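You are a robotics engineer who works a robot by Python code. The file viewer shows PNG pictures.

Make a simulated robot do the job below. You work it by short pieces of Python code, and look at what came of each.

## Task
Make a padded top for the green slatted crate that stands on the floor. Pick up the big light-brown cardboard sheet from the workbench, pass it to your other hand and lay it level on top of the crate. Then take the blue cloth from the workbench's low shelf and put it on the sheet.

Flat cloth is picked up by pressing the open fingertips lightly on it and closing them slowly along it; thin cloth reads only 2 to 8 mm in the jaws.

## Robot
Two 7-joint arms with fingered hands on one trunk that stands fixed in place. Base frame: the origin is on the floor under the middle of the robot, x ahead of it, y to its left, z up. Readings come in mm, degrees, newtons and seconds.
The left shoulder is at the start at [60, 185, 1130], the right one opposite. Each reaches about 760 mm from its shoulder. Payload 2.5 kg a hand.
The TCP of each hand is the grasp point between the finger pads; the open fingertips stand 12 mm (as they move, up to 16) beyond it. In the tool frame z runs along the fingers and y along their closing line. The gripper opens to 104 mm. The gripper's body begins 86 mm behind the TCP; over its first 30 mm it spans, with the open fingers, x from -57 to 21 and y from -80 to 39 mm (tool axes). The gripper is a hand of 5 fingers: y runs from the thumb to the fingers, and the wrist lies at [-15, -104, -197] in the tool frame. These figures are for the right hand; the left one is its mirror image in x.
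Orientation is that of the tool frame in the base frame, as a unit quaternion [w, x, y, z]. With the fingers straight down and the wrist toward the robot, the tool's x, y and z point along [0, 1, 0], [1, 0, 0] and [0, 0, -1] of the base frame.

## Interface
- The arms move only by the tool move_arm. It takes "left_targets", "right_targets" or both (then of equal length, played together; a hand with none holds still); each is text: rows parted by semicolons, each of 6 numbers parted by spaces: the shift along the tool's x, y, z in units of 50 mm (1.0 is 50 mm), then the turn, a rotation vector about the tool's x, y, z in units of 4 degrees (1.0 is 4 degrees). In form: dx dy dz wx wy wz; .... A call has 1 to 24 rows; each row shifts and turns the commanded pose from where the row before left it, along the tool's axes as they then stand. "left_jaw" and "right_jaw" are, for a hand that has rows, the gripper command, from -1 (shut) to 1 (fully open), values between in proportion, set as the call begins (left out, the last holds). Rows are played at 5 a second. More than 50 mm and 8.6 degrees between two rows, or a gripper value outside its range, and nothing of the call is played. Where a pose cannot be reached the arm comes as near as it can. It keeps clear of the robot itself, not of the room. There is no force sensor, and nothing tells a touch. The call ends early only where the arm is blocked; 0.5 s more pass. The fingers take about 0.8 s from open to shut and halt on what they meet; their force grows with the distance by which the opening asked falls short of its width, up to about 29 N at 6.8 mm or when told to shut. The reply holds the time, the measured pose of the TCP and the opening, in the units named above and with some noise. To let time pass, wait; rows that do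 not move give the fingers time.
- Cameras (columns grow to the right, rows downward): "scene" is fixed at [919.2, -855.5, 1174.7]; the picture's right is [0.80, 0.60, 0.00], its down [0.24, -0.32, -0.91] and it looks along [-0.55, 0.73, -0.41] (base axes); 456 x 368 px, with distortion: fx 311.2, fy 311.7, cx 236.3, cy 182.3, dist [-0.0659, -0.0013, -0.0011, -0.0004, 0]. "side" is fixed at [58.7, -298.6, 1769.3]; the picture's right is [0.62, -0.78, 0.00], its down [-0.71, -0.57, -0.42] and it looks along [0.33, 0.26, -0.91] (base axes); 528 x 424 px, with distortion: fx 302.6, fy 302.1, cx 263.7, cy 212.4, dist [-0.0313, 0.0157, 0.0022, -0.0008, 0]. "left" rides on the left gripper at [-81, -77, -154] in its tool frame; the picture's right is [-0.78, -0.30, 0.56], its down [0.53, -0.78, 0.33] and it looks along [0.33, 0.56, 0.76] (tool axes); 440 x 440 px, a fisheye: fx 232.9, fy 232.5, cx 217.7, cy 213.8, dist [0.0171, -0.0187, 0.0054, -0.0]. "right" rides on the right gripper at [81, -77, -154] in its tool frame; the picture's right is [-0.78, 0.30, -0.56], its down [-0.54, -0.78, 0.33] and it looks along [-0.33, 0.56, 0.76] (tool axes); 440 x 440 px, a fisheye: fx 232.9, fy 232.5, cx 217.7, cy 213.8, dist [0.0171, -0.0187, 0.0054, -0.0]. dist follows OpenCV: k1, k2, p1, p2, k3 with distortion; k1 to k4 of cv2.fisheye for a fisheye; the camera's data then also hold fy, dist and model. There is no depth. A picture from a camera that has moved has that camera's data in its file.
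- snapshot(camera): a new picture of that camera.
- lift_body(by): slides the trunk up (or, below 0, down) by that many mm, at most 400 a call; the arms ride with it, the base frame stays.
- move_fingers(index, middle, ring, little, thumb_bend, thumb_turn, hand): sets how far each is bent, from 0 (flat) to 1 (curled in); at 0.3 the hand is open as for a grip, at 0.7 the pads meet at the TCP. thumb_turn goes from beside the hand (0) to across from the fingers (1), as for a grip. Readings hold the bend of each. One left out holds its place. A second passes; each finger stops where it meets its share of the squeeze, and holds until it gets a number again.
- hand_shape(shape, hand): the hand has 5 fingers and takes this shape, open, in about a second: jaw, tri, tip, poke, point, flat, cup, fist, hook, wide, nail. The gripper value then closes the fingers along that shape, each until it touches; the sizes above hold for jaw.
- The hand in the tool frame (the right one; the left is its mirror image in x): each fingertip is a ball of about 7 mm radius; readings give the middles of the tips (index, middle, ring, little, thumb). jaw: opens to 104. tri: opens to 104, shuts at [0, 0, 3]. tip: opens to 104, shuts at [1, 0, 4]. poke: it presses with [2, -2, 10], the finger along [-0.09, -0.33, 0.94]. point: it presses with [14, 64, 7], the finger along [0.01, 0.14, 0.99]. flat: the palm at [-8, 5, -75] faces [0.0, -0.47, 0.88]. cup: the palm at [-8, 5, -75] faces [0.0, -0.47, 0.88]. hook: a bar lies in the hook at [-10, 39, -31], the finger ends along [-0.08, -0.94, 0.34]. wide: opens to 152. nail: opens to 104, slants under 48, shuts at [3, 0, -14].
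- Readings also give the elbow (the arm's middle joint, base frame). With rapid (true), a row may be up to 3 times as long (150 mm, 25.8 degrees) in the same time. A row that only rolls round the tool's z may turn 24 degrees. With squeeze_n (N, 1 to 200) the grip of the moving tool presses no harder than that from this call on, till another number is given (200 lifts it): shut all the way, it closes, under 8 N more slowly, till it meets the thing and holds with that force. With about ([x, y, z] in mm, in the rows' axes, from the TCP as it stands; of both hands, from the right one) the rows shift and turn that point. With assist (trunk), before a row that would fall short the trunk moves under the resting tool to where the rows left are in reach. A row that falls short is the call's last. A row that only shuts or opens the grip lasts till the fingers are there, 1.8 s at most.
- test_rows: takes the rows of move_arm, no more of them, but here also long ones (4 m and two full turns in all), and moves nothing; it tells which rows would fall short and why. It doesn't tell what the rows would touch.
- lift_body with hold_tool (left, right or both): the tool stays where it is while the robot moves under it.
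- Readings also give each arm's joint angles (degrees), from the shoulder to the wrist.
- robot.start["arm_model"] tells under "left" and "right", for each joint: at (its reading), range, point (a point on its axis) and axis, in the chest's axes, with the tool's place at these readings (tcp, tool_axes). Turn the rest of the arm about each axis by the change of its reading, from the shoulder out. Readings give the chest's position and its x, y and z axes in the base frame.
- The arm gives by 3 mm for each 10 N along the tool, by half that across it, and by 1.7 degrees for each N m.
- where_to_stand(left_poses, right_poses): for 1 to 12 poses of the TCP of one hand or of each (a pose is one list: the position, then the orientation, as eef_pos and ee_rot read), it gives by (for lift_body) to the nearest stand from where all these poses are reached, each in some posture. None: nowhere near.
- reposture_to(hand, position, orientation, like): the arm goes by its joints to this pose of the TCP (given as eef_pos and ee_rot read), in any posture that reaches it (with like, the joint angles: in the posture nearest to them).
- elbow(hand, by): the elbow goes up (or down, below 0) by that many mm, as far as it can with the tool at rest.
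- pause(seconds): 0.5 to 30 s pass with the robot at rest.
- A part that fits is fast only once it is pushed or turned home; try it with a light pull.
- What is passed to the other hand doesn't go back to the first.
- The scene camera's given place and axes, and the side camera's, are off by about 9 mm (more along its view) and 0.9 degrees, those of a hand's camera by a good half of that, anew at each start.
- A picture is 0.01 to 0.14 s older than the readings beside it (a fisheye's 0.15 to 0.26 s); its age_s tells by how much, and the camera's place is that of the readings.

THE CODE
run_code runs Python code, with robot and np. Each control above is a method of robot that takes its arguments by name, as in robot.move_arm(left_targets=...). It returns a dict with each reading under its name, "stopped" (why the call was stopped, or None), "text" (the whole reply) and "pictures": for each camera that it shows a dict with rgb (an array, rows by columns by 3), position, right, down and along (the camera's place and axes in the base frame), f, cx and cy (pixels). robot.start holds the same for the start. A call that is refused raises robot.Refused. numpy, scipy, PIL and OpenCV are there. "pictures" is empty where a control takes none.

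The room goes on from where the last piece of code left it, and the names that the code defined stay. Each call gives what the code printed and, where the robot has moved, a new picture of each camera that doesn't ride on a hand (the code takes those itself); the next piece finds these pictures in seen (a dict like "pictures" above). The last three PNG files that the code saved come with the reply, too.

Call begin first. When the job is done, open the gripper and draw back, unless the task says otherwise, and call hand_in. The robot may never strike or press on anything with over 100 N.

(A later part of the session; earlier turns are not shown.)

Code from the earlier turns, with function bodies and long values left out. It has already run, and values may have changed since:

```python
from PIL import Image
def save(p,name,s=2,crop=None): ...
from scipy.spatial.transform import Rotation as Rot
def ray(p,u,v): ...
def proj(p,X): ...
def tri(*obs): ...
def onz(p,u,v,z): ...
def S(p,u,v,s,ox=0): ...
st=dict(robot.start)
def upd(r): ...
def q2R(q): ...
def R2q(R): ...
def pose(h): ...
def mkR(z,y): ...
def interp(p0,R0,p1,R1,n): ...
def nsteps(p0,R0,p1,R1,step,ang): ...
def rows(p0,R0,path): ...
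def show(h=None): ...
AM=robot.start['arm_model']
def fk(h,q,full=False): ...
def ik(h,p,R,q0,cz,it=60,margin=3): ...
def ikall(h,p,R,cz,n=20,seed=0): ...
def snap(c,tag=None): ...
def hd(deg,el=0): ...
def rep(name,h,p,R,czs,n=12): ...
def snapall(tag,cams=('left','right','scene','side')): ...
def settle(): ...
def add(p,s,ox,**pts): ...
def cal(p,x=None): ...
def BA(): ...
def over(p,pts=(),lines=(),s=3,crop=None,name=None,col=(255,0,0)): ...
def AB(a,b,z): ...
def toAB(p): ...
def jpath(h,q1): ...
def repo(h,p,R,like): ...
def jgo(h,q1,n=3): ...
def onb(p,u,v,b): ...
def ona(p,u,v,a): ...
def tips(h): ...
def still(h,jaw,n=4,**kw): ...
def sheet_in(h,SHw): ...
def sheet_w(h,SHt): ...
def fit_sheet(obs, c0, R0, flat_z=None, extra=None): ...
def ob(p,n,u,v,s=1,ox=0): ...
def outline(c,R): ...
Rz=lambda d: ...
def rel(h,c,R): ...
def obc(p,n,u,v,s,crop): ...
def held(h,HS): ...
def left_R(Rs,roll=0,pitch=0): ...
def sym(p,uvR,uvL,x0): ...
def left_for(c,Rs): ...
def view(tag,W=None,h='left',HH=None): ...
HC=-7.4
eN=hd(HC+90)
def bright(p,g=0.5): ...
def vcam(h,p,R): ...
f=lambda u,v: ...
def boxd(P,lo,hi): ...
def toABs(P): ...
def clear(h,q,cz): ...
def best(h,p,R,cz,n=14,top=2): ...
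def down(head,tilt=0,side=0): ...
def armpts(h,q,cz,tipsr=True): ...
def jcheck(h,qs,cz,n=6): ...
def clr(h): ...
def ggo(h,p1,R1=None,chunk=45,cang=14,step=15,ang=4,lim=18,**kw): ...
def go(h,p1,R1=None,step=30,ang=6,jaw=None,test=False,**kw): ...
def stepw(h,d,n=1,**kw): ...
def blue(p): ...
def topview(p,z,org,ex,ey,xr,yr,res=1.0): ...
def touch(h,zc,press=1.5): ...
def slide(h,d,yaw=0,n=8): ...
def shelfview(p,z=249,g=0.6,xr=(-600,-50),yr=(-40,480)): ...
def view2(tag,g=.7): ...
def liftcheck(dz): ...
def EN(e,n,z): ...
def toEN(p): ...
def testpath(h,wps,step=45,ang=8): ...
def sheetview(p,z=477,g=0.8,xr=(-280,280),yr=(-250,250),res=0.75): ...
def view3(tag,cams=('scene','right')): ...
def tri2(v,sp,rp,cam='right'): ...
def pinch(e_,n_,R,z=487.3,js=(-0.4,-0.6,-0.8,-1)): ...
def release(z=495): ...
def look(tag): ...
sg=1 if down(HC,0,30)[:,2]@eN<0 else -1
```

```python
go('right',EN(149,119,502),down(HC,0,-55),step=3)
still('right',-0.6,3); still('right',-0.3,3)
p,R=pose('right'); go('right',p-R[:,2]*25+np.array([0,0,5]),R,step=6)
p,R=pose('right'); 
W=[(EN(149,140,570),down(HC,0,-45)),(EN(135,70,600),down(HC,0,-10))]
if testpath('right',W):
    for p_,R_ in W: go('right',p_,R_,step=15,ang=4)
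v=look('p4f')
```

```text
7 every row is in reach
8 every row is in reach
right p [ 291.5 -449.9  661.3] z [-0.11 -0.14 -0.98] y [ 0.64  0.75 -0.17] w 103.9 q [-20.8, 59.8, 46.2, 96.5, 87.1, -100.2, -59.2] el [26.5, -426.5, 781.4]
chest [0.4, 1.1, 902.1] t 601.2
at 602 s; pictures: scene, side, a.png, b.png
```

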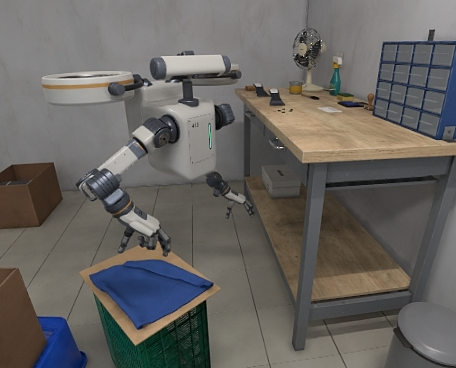

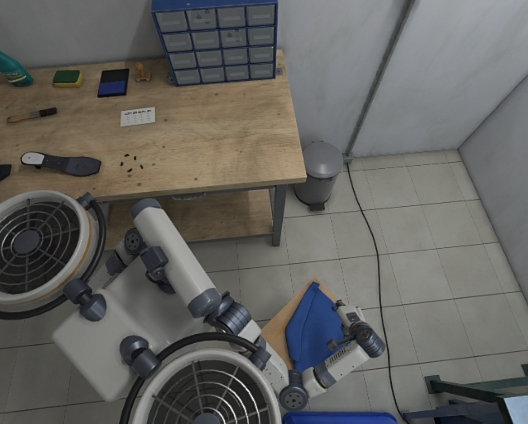

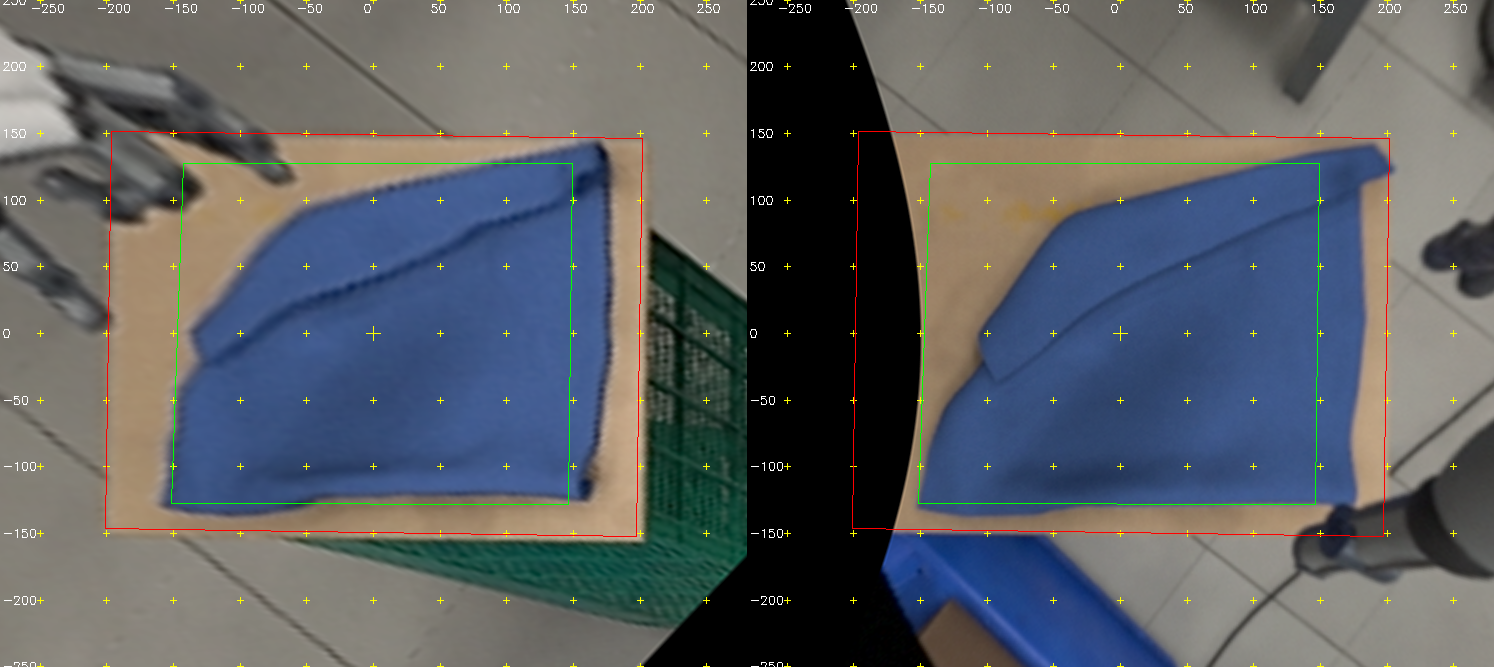

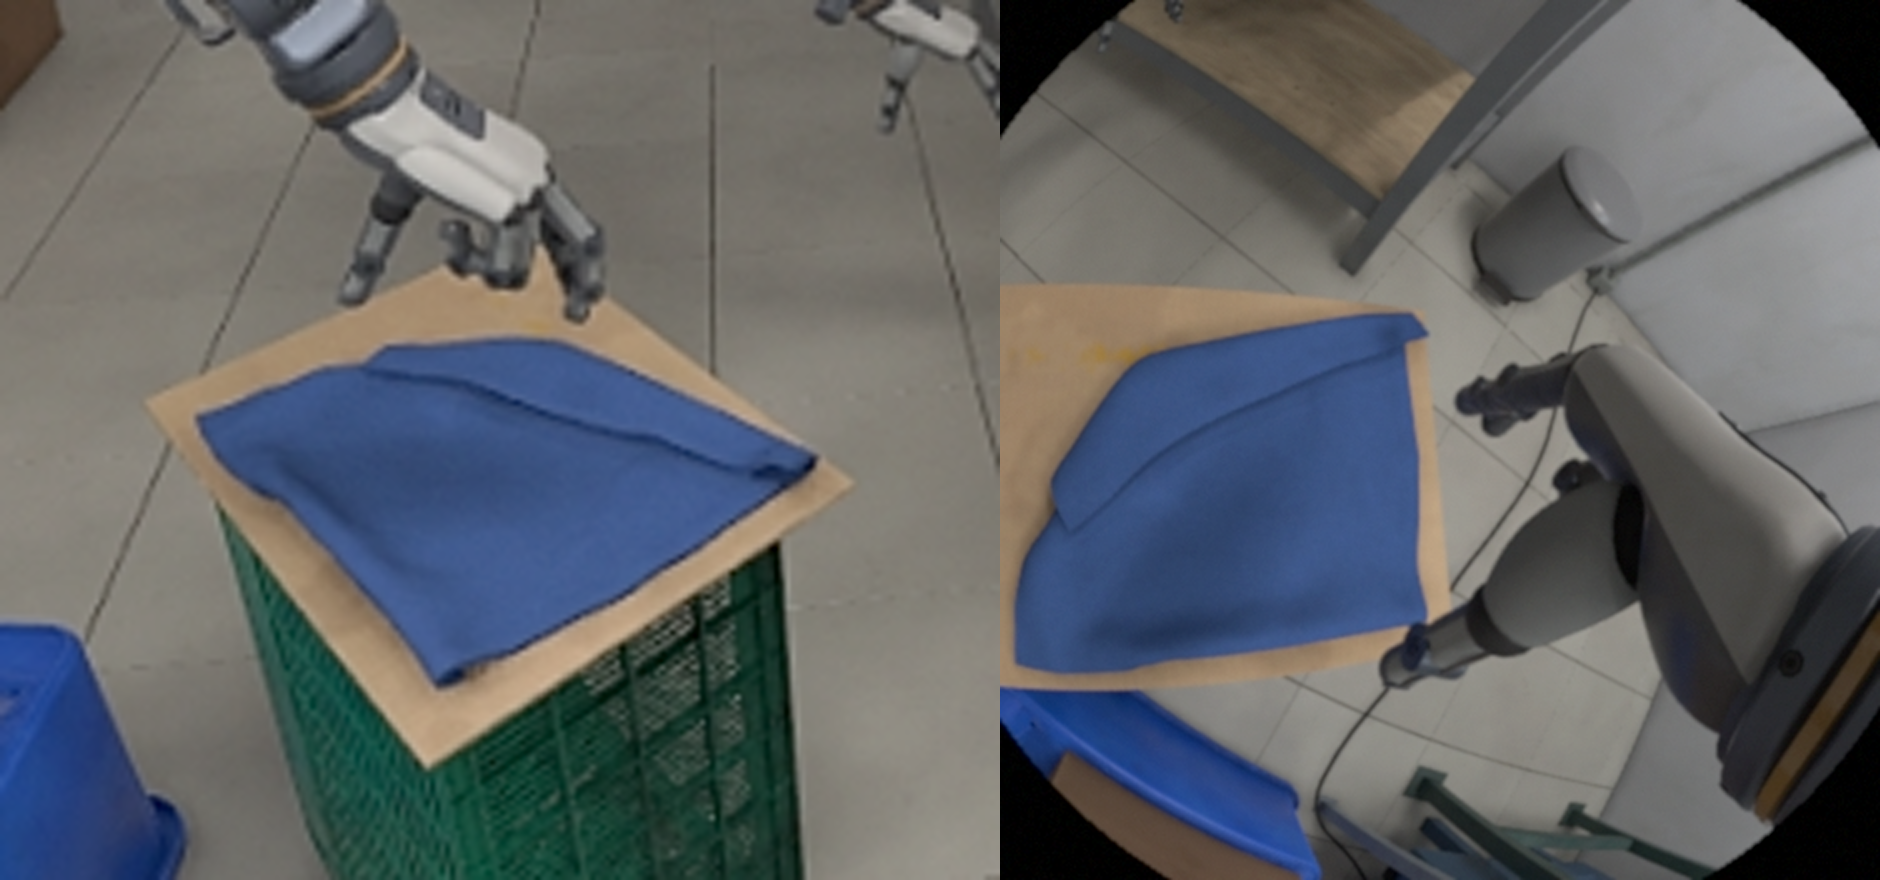

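```python
for a,b in [((368,372),(1068,531)),((387,347),(1052,485)),((455,378),(1150,462)),((555,340),(1145,355)),((198,415),(1017,662)),((442,686),(1427,620))]:
    print(tri2(v,a,b))
im=Image.fromarray(bright(v['scene'],.8)['rgb'] if isinstance(bright(v['scene'],.8),dict) else bright(v['scene'],.8)).crop((100,245,180,305)).resize((960,720),Image.BICUBIC)
r_=bright(v['right'],.8); r_=r_['rgb'] if isinstance(r_,dict) else r_
im2=Image.fromarray(r_).crop((0,160,105,300)).resize((540,720),Image.BICUBIC)
Image.fromarray(np.hstack([np.array(im),np.array(im2)])).save('c.png')
```

```text
(array([-86.9, -34.9, 502.3]), [0.7, 0.7])
(array([-98.9,  -9.5, 503.7]), [3.6, 3.6])
(array([-28.1,   3.9, 510.5]), [3.6, 3.6])
(array([-34.7,  82. , 495.3]), [1.9, 1.9])
(array([-148.9, -129.1,  483.2]), [1.4, 1.4])
(array([ 170.6, -125.4,  487.9]), [1.1, 1.1])
at 602 s; pictures: c.png
```

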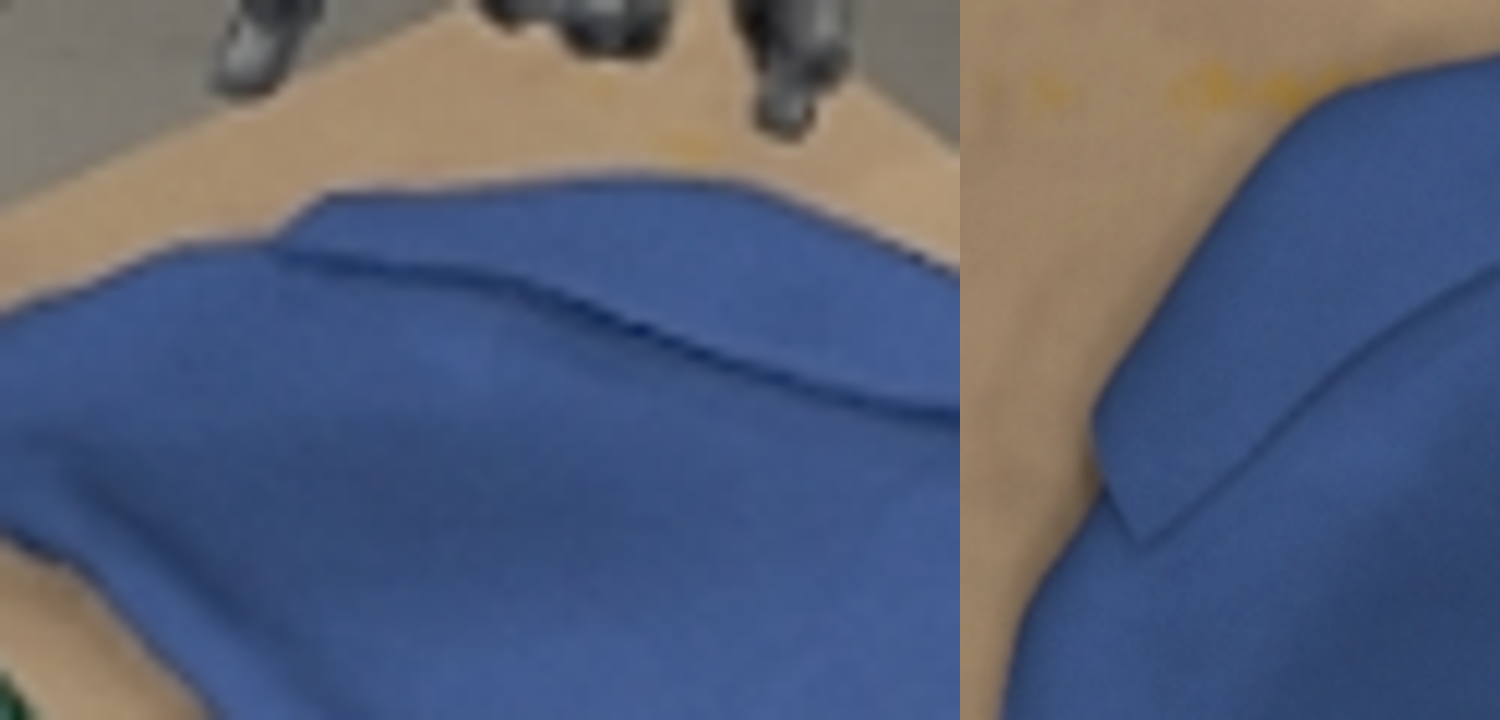

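```python
q0=np.array(st['right_joint angles']); print(AM['right']['range'])
def follow(h,wps,q0,cz,n=4,p0=None):
    q=np.array(q0,float); p,R=fk(h,q); p=p+[0,0,cz]; R=Rot.from_matrix(R).as_matrix(); worst=0; cm={}; out=[]
    rg=np.array(AM[h]['range']); mm=99
    for p1,R1 in wps:
        for pp,RR in interp(p,R,np.array(p1,float),R1,n):
            q,e=ik(h,pp,RR,q,cz); worst=max(worst,e); c=clear(h,q,cz)
            for k in c: cm[k]=min(cm.get(k,999),c[k])
            mm=min(mm,np.minimum(q-rg[:,0],rg[:,1]-q).min())
        p,R=np.array(p1,float),R1; out.append(q.round().astype(int).tolist())
    return round(worst,3),round(mm),cm,out
for cz in (980,1050,1100):
    for hh in (-45,0,30,60):
        W=[(EN(-20,-20,600+cz-950),down(HC+hh/2)),(EN(-78,-15,495),down(HC+hh)),(EN(-100,40,560),down(HC+hh)),(EN(-135,110,505),down(HC+hh))]
        w,mm,cm,o=follow('right',W,q0,cz); print(cz,hh,w,mm,cm,o[1],o[3])
```

```text
[[-66.0, 170.0], [-23.0, 147.0], [-147.0, 147.0], [2.0, 144.0], [-164.0, 164.0], [-115.0, 115.0], [-172.0, 172.0]]
980 -45 0.088 3 {'chest': -36, 'bench': 405, 'sheet': 20} [-34, -20, 56, 114, 25, -43, -11] [-63, -20, 18, 124, -20, -30, 43]
980 0 0.001 3 {'chest': -24, 'bench': 417, 'sheet': 21} [-37, -5, 60, 102, 64, -60, -67] [-62, -20, 37, 119, 68, -38, -69]
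980 30 0.002 5 {'chest': -21, 'bench': 418, 'sheet': 21} [-37, 8, 58, 92, 73, -75, -90] [-49, -18, 52, 115, 68, -71, -94]
980 60 0.001 16 {'chest': 29, 'bench': 421, 'sheet': 21} [-36, 20, 50, 83, 76, -87, -110] [-49, -3, 45, 111, 69, -82, -106]
1050 -45 0.002 3 {'chest': -37, 'bench': 407, 'sheet': 21} [-27, -18, 58, 95, 29, -32, -23] [-56, -20, 20, 106, -35, -17, 58]
1050 0 0.001 3 {'chest': -32, 'bench': 408, 'sheet': 21} [-31, -2, 58, 83, 68, -52, -80] [-50, -20, 41, 101, 73, -37, -84]
1050 30 0.001 8 {'chest': -13, 'bench': 407, 'sheet': 21} [-30, 10, 54, 73, 73, -68, -103] [-42, -15, 50, 97, 69, -63, -104]
1050 60 0.001 16 {'chest': 32, 'bench': 406, 'sheet': 21} [-27, 22, 45, 62, 74, -80, -122] [-43, -1, 41, 93, 68, -74, -116]
1100 -45 0.002 3 {'chest': -37, 'bench': 405, 'sheet': 21} [-24, -13, 55, 80, 36, -21, -28] [-47, -20, 25, 91, -51, -10, 71]
1100 0 0.002 3 {'chest': -36, 'bench': 404, 'sheet': 21} [-26, 1, 57, 66, 73, -48, -92] [-39, -20, 48, 86, 77, -39, -98]
1100 30 0.001 12 {'chest': 0, 'bench': 403, 'sheet': 21} [-23, 14, 53, 53, 75, -64, -115] [-36, -11, 49, 81, 71, -58, -113]
1100 60 0.001 16 {'chest': 36, 'bench': 403, 'sheet': 21} [-17, 26, 42, 39, 73, -74, -135] [-36, 2, 39, 78, 68, -68, -124]
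at 602 s; pictures: none, as the robot has not moved
```

```python
for cz in (950,1000,1050):
    for hh,h2,tl in ((75,75,0),(90,90,0),(110,110,0),(125,110,0),(110,110,-25),(110,110,25)):
        W=[(EN(0,-20,600+cz-920),down(HC+70)),(EN(-78,-15,495),down(HC+hh)),(EN(-100,40,560),down(HC+(hh+h2)/2,tl/2)),(EN(-135,110,505),down(HC+h2,tl))]
        w,mm,cm,o=follow('right',W,q0,cz); print(cz,hh,h2,tl,w,mm,cm,o[1],o[3])
print(down(HC+90,25)[:,2]@eN)
liftcheck(100)
```

```text
950 75 75 0 0.0 10 {'chest': 39, 'bench': 424, 'sheet': 21} [-38, 26, 48, 87, 79, -94, -115] [-51, 4, 44, 117, 71, -89, -108]
950 90 90 0 0.0 10 {'chest': 49, 'bench': 424, 'sheet': 21} [-37, 32, 42, 85, 78, -98, -124] [-51, 11, 38, 116, 70, -92, -114]
950 110 110 0 0.0 9 {'chest': 61, 'bench': 424, 'sheet': 21} [-36, 39, 34, 84, 77, -101, -135] [-50, 21, 30, 116, 69, -96, -121]
950 125 110 0 0.0 8 {'chest': 62, 'bench': 424, 'sheet': 21} [-35, 43, 27, 85, 75, -102, -143] [-50, 22, 30, 116, 69, -95, -120]
950 110 110 -25 0.0 8 {'chest': 49, 'bench': 424, 'sheet': 10} [-36, 39, 34, 84, 77, -101, -135] [-58, 13, 20, 134, 35, -83, -109]
950 110 110 25 0.0 3 {'chest': 71, 'bench': 424, 'sheet': 16} [-36, 39, 34, 84, 77, -101, -135] [-38, 29, 27, 88, 89, -109, -132]
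1000 75 75 0 0.0 10 {'chest': 40, 'bench': 410, 'sheet': 21} [-33, 27, 42, 74, 76, -89, -122] [-48, 5, 38, 105, 68, -83, -114]
1000 90 90 0 0.0 10 {'chest': 50, 'bench': 410, 'sheet': 21} [-31, 32, 36, 72, 75, -92, -131] [-47, 12, 33, 105, 68, -86, -119]
1000 110 110 0 0.0 10 {'chest': 62, 'bench': 410, 'sheet': 21} [-29, 38, 26, 72, 73, -95, -142] [-46, 22, 24, 105, 66, -89, -126]
1000 125 110 0 0.0 10 {'chest': 63, 'bench': 410, 'sheet': 21} [-27, 41, 19, 73, 71, -96, -149] [-46, 22, 23, 105, 67, -88, -126]
1000 110 110 -25 0.0 10 {'chest': 49, 'bench': 410, 'sheet': 10} [-29, 38, 26, 72, 73, -95, -142] [-54, 13, 15, 122, 33, -75, -111]
1000 110 110 25 0.0 7 {'chest': 70, 'bench': 410, 'sheet': 16} [-29, 38, 26, 72, 73, -95, -142] [-30, 29, 21, 73, 83, -106, -140]
1050 75 75 0 0.001 10 {'chest': 42, 'bench': 402, 'sheet': 21} [-25, 28, 37, 59, 74, -83, -131] [-43, 7, 34, 92, 67, -77, -120]
1050 90 90 0 0.001 10 {'chest': 51, 'bench': 402, 'sheet': 21} [-23, 32, 30, 56, 73, -86, -140] [-42, 13, 28, 92, 66, -80, -125]
1050 110 110 0 0.001 10 {'chest': 61, 'bench': 402, 'sheet': 21} [-19, 37, 19, 55, 70, -89, -150] [-40, 22, 18, 91, 64, -83, -132]
1050 125 110 0 0.001 10 {'chest': 63, 'bench': 402, 'sheet': 21} [-17, 39, 11, 57, 67, -90, -157] [-40, 23, 17, 91, 65, -82, -131]
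1050 110 110 -25 0.001 10 {'chest': 49, 'bench': 402, 'sheet': 10} [-19, 37, 19, 55, 70, -89, -150] [-49, 13, 11, 110, 31, -67, -114]
1050 110 110 25 0.001 10 {'chest': 69, 'bench': 402, 'sheet': 16} [-19, 37, 19, 55, 70, -89, -150] [-20, 28, 15, 54, 79, -102, -151]
0.42261826174069944
left {'chest': 47, 'bench': 166, 'sheet': 320}
right {'chest': 102, 'bench': 399, 'sheet': 179}
at 602 s; pictures: none, as the robot has not moved
```

```python
r=upd(robot.lift_body(by=100)); print(r['stopped']); show('right')
Rp=down(HC+115)
W=[(EN(0,-20,660),down(HC+75)),(EN(-78,-14,570),Rp),(EN(-78,-14,500),Rp),(EN(-100,40,560),down(HC+115,-12)),(EN(-135,110,510),down(HC+115,-30))]
ok=testpath('right',W)
if ok:
    if ggo('right',*W[0],step=20,jaw=0.1) and ggo('right',*W[1],step=15):
        settle(); show('right'); print([toEN(t) for t in tips('right')])
        v=view3('p5a')
```

```text
None
right p [ 290.9 -450.5  761.1] z [-0.11 -0.14 -0.98] y [ 0.64  0.75 -0.17] w 103.9 q [-20.6, 59.6, 46.1, 96.6, 86.9, -100.2, -59.1] el [28.8, -427.7, 880.6]
chest [-0.2, 1.0, 1000.8] t 605.4
16 every row is in reach
right AB [  10.7 -505.1  661.4] el [ 213.7 -651.2  848.1] [-38.9, 43.0, 50.7, 96.5, 92.6, -97.3, -92.5] {'chest': 88, 'bench': 453, 'sheet': 186}
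right AB [  78.  -548.6  571.2] el [ 214.9 -655.   852.1] [-41.9, 44.4, 32.8, 89.3, 83.6, -98.9, -133.7] {'chest': 88, 'bench': 461, 'sheet': 97}
right p [ 121.1 -402.8  571.4] z [ 0.  0. -1.] y [-0.3   0.95 -0.  ] w 57.5 q [-41.9, 44.4, 32.8, 89.3, 83.6, -99.0, -133.5] el [-51.1, -381.2, 852.1]
chest [-0.1, -0.6, 1002.8] t 613.5
[array([-99.6,  16.2, 567.5]), array([-85. ,  23.1, 566.7]), array([-52.4, -10. , 626.3]), array([-41.2,  -6.4, 634.4]), array([-63.1, -46.6, 568.1])]
at 614 s; pictures: scene, side, a.png, b.png
```

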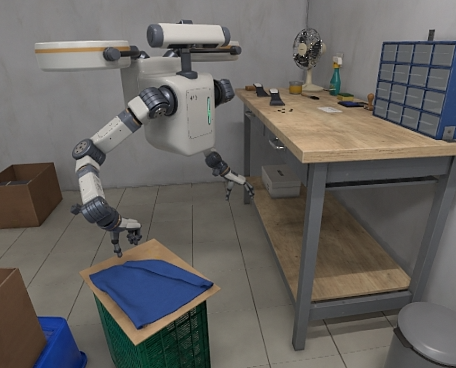

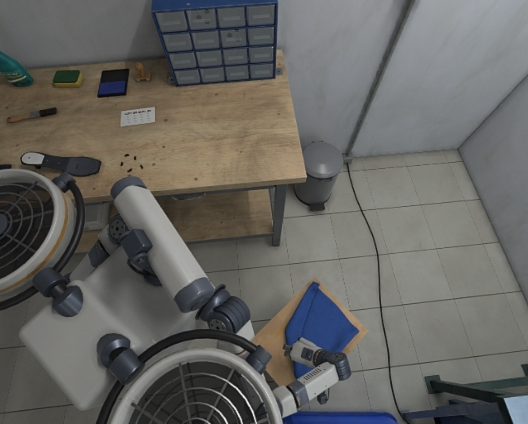

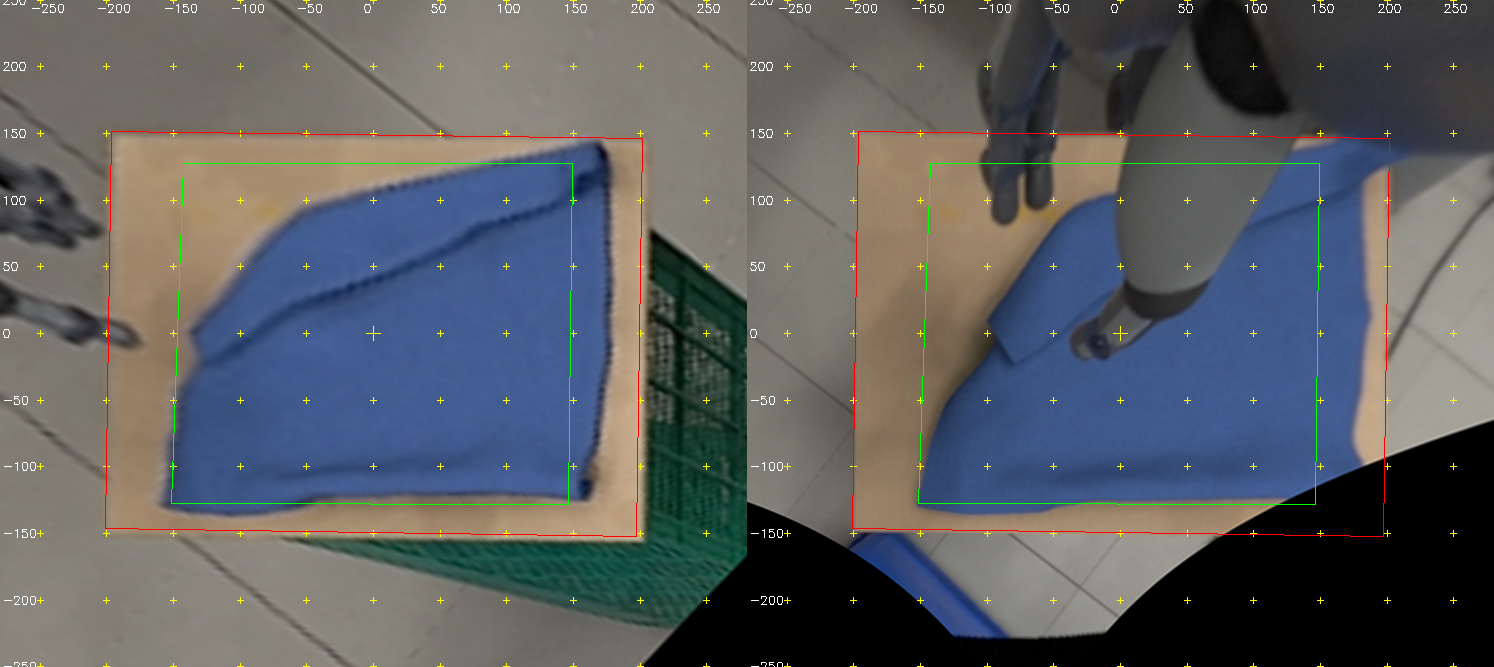

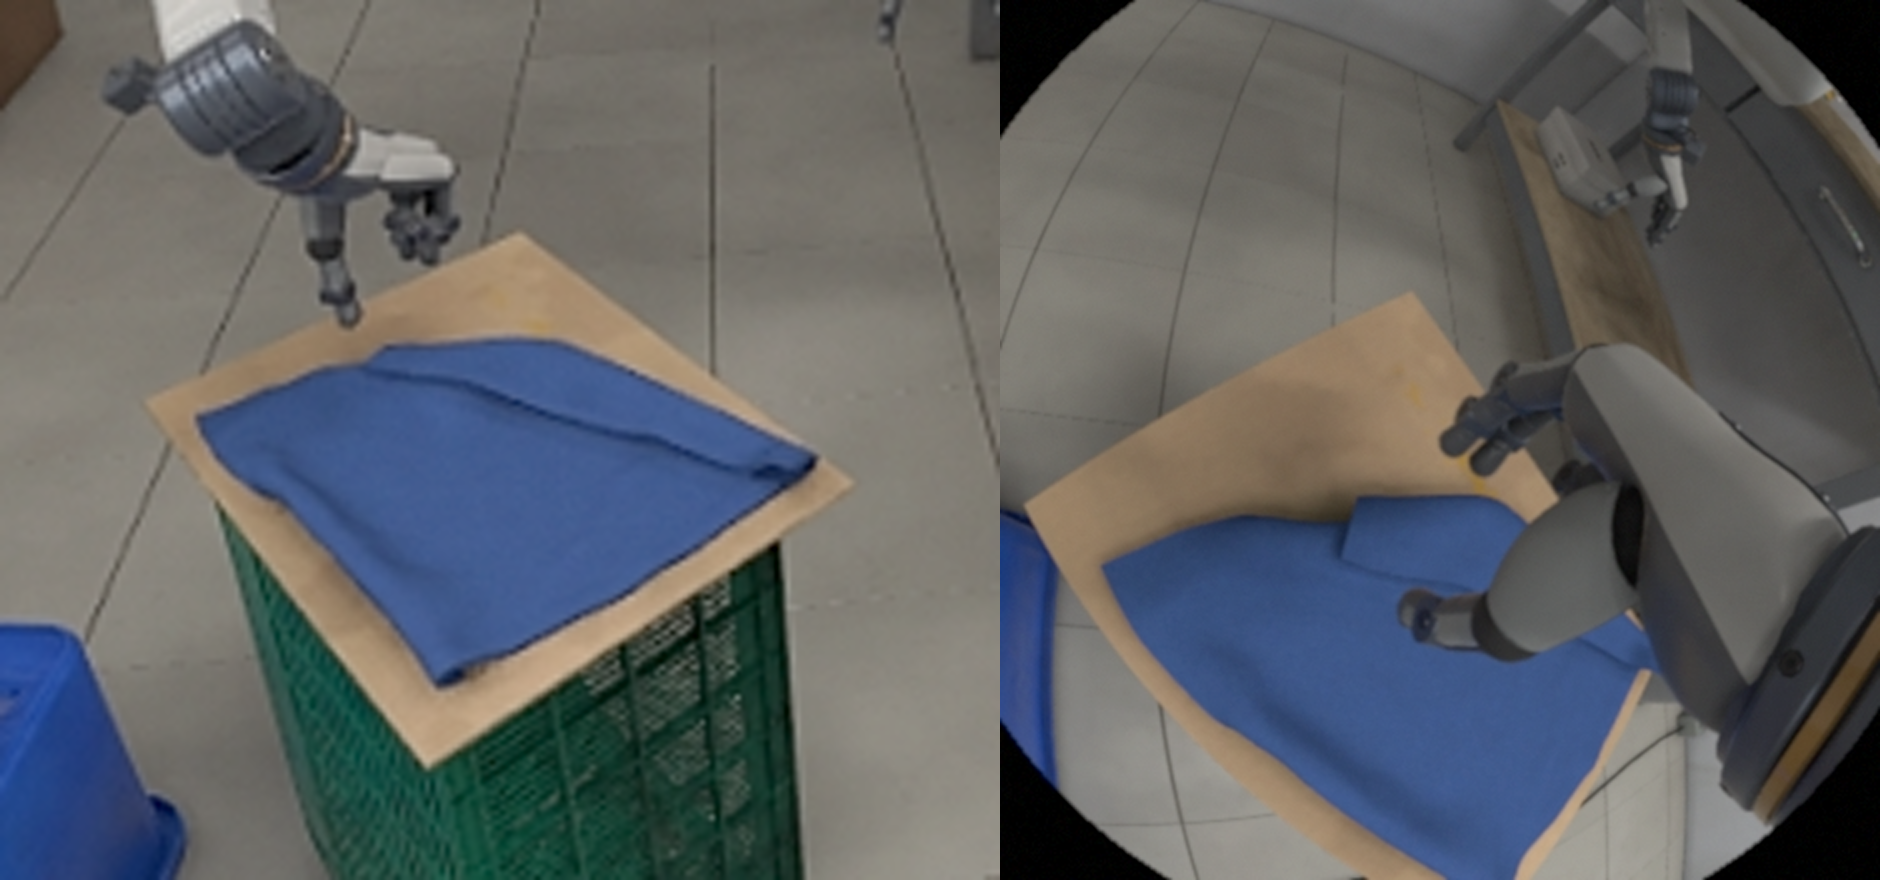

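```python
for a,b in [((368,372),(1343,562)),((387,347),(1358,498)),((198,415),(1103,567)),((146,404),(1026,506)),((519,232),(1412,291))]:
    print(tri2(v,a,b))
go('right',EN(-78,-11,530),Rp,step=10); settle()
pinch(-78,-11,Rp,z=498,js=(-0.15,-0.4,-0.6,-0.8,-1))
stepw('right',[0,0,12],3)
go('right',EN(-84,2,532),Rp,step=5); settle(); show('right')
v=view3('p5b')
```

```text
(array([-82.6, -34.8, 505.7]), [1.1, 1.1])
(array([-102.2,   -8.6,  504.1]), [3.8, 3.8])
(array([-151.1, -129.1,  482.4]), [0.7, 0.7])
(array([-199.6, -148.2,  473.8]), [0.5, 0.5])
(array([-196.6,  149.2,  477.4]), [1.0, 1.0])
down [-77.6 -11.9 498.3] 57.5 [494.5 493.7 552.9 561.  494.9]
-0.15 29.8; -0.4 33.3; -0.6 14.0; -0.8 11.2; -1 5.0; 1.3 [-76.8 -10.9 498.6]
right p [ 115.9 -386.7  534.2] z [-0.01  0.   -1.  ] y [-0.31  0.95  0.  ] w 0.0 q [-38.5, 42.1, 25.8, 85.7, 80.2, -94.3, -135.6] el [-47.1, -369.3, 837.6]
chest [-0.1, -0.6, 1002.8] t 633.1
at 634 s; pictures: scene, side, a.png, b.png
```

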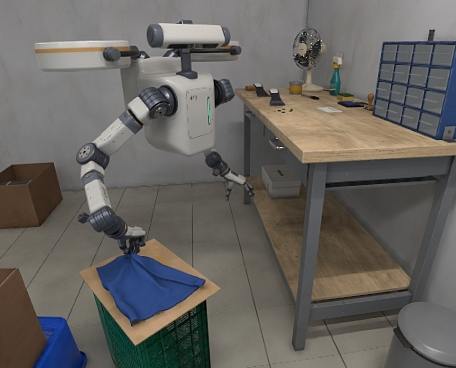

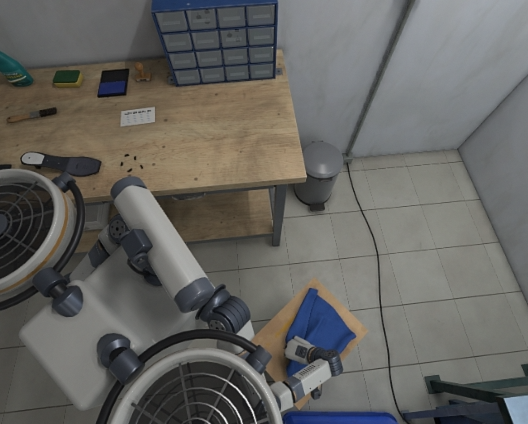

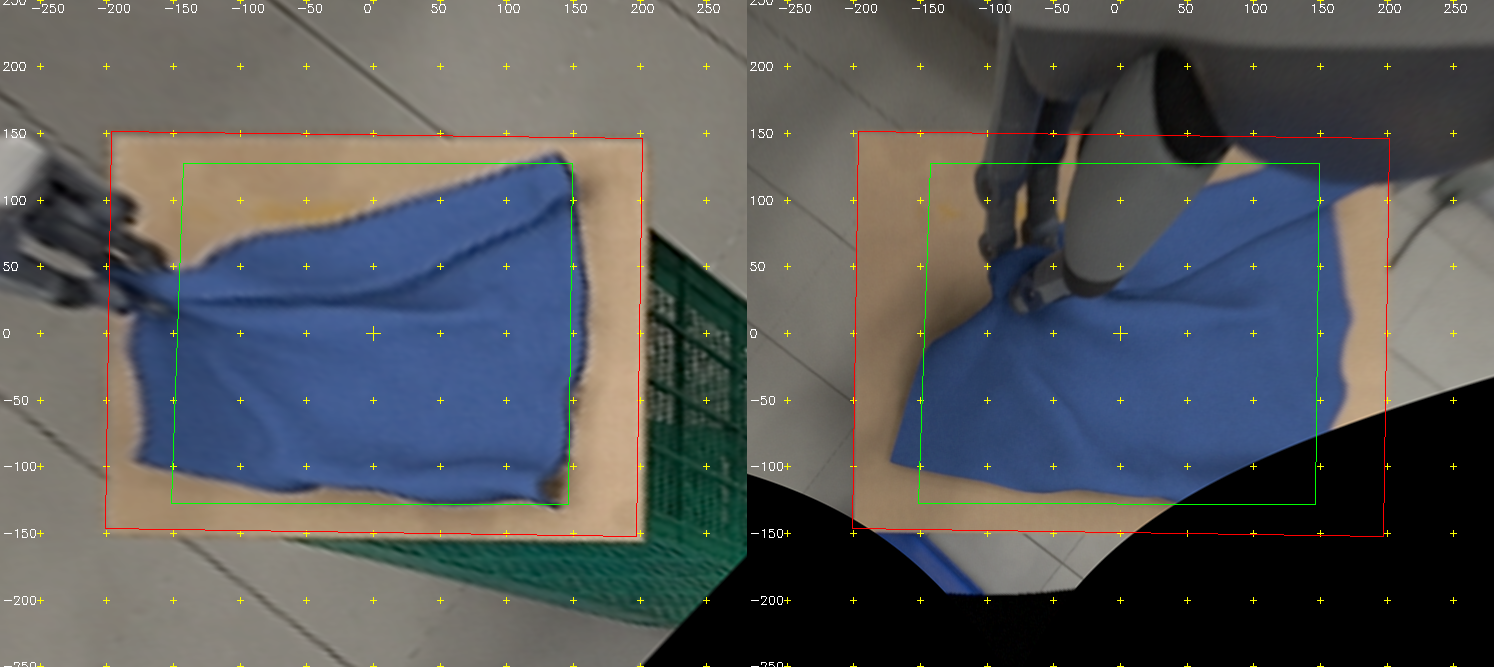

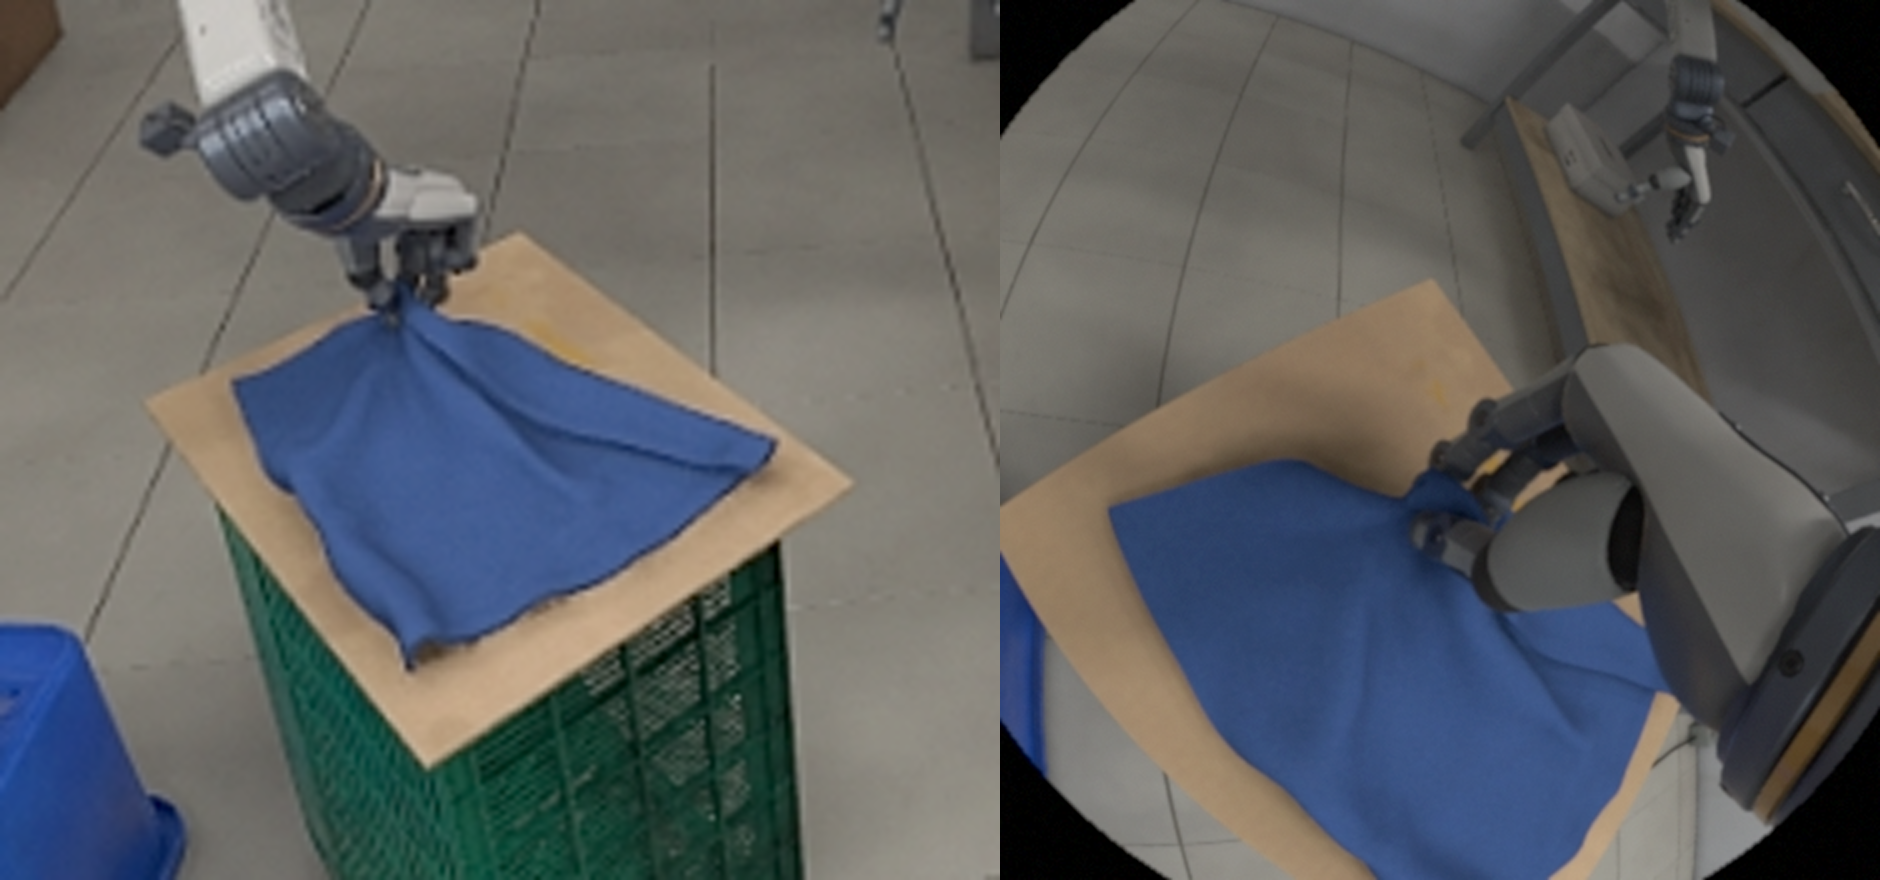

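```python
go('right',EN(-84,-12,506),Rp,step=5)
still('right',-0.7,3); still('right',-0.4,3); still('right',-0.2,2)
stepw('right',[0,0,65],7); still('right',0.3,3); settle(); show('right')
v=view3('p5c')
```

```text
right p [ 116.5 -400.3  571. ] z [ 0.01  0.   -1.  ] y [-0.3   0.95 -0.  ] w 66.9 q [-43.6, 43.9, 33.2, 90.7, 83.9, -98.1, -133.8] el [-58.2, -378.8, 856.2]
chest [-0.1, -0.6, 1002.8] t 644.9
at 645 s; pictures: scene, side, a.png, b.png
```

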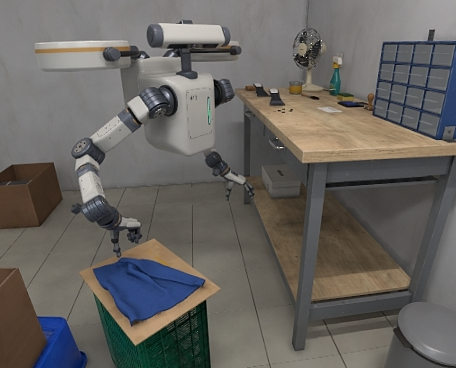

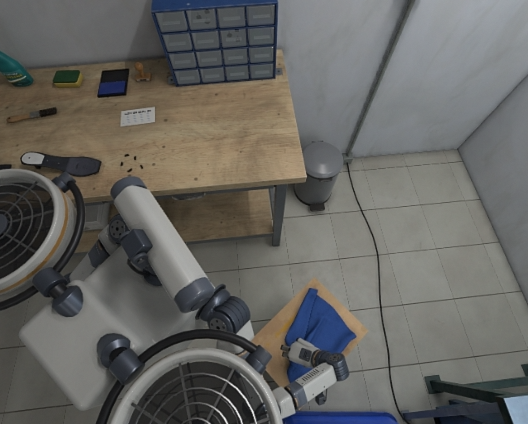

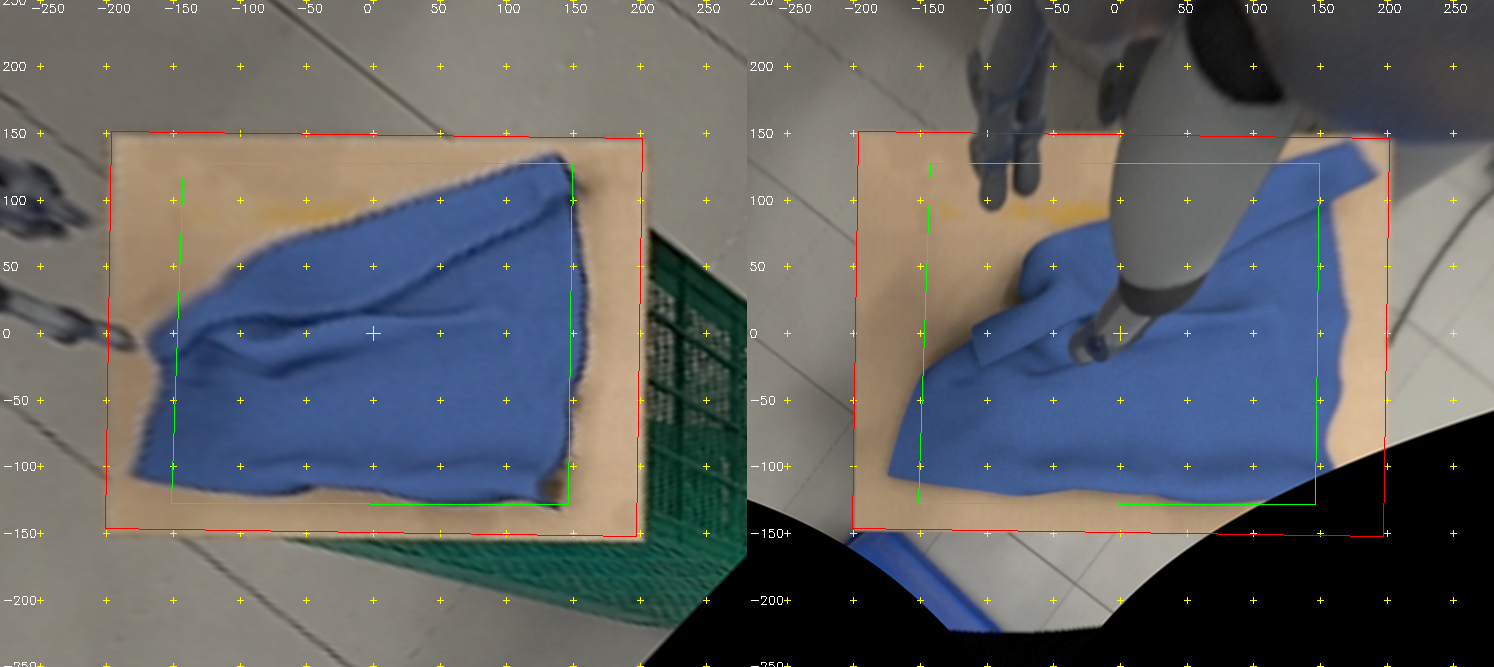

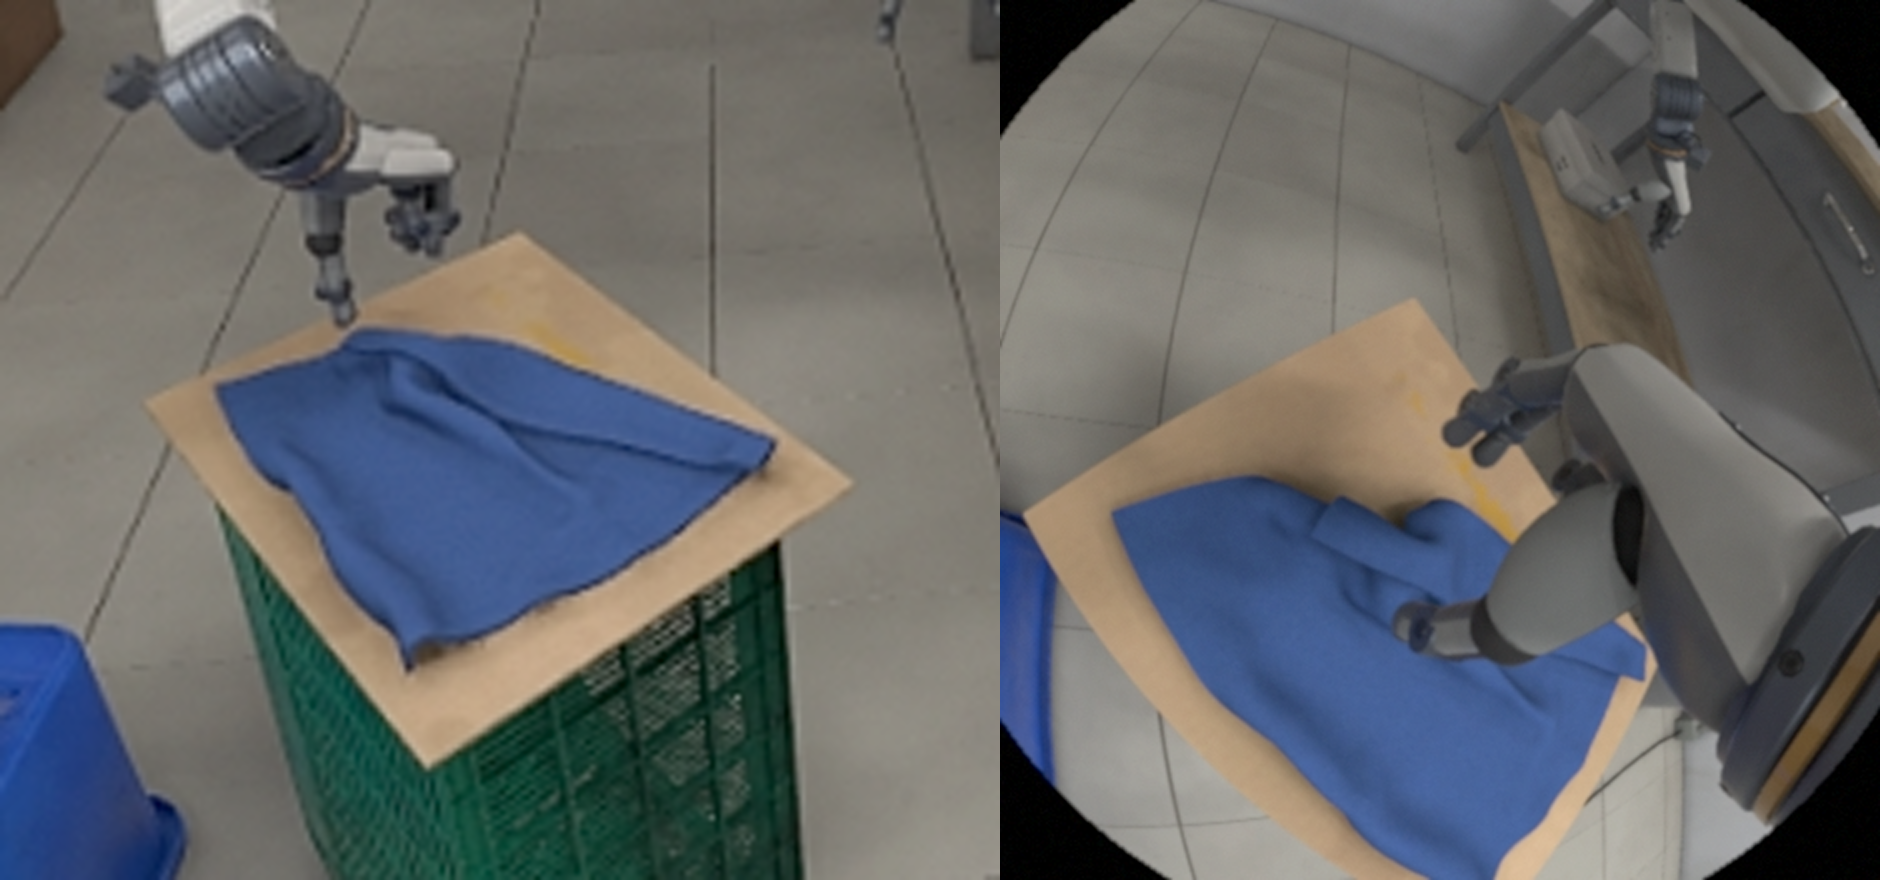

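```python
for a,b in [((342,346),(1311,538)),((362,329),(1338,497)),((400,352),(1385,575)),((217,386),(1115,514)),((385,402),(1342,593))]:
    print(tri2(v,a,b))
def zoom(v,c1,c2):
    g=lambda c:(lambda r_: r_['rgb'] if isinstance(r_,dict) else r_)(bright(v[c],.7))
    im=Image.fromarray(g('scene')).crop(c1).resize((800,800),Image.BICUBIC); im2=Image.fromarray(g('right')).crop(c2).resize((800,800),Image.BICUBIC)
    Image.fromarray(np.hstack([np.array(im),np.array(im2)])).save('c.png')
zoom(v,(105,240,155,290),(130,215,250,335))
```

```text
(array([-107.4,  -39.8,  516. ]), [0.6, 0.6])
(array([-114.7,  -19.2,  517.4]), [2.9, 2.9])
(array([-70.2, -18.8, 517.3]), [2.5, 2.5])
(array([-172.3, -106.3,  482.1]), [1.3, 1.3])
(array([-70.7, -33.4, 485.1]), [0.4, 0.4])
at 645 s; pictures: c.png
```

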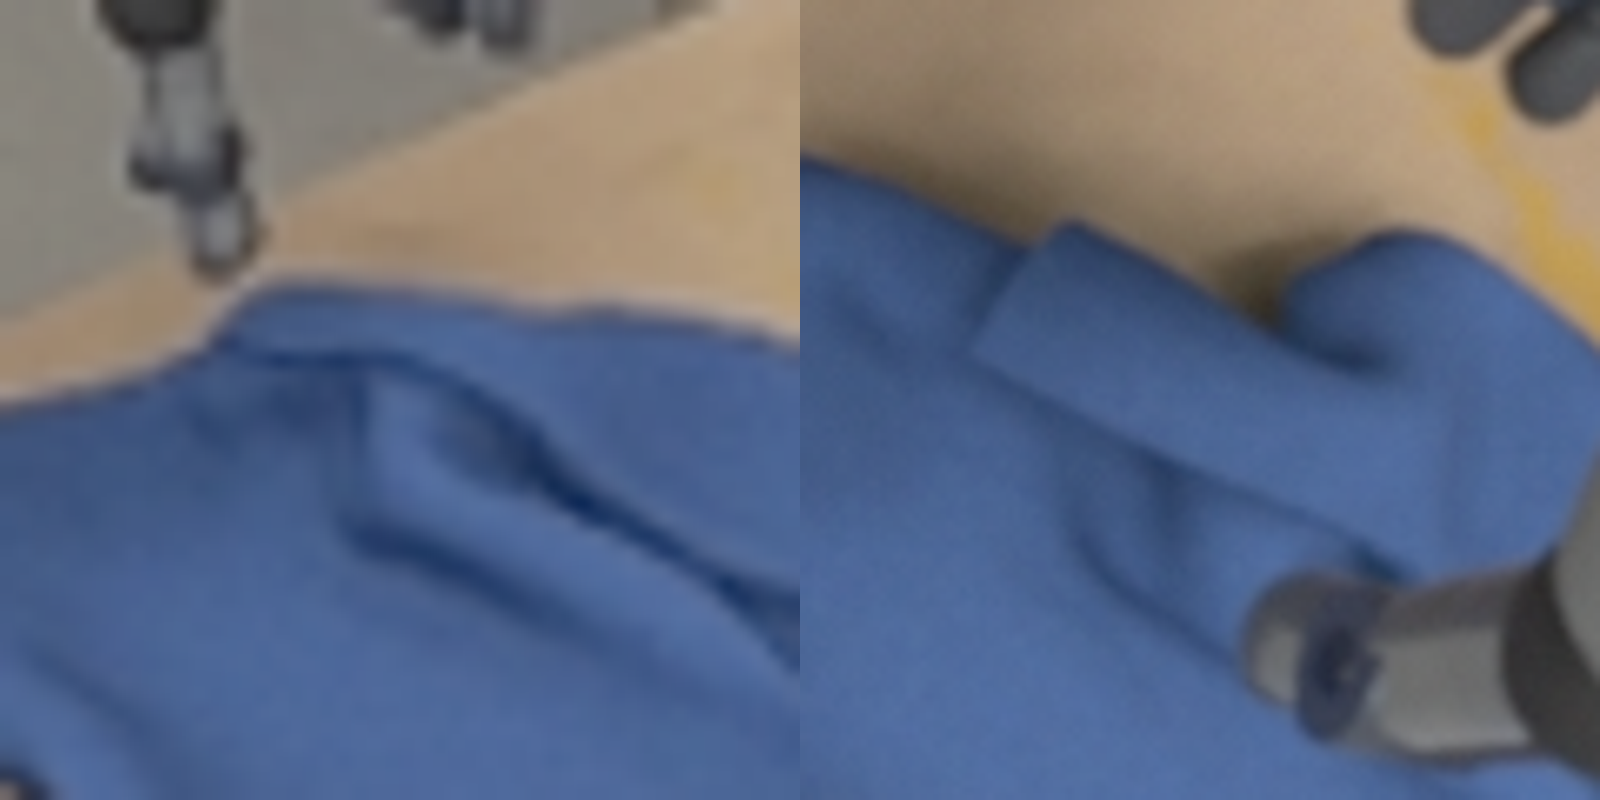

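```python
go('right',EN(-98,-23,550),Rp,step=8,jaw=-0.2); settle()
pinch(-98,-23,Rp,z=517.5,js=(-0.45,-0.65,-0.85,-1))
go('right',EN(-100,-5,542),Rp,step=5); settle(); show('right')
v=view3('p5d')
```

```text
down [-98.6 -22.  518.7] 38.8 [514.8 515.1 574.6 581.  515.1]
-0.45 22.5; -0.65 13.2; -0.85 6.9; -1 1.4; 0.2 [-98.6 -22.  518.7]
right p [  99.8 -391.3  542.6] z [-0.   -0.01 -1.  ] y [-0.3   0.95 -0.01] w 0.2 q [-43.3, 41.4, 29.4, 88.4, 80.8, -94.3, -136.4] el [-63.3, -372.0, 849.3]
chest [-0.1, -0.6, 1002.8] t 661.5
at 662 s; pictures: scene, side, a.png, b.png
```

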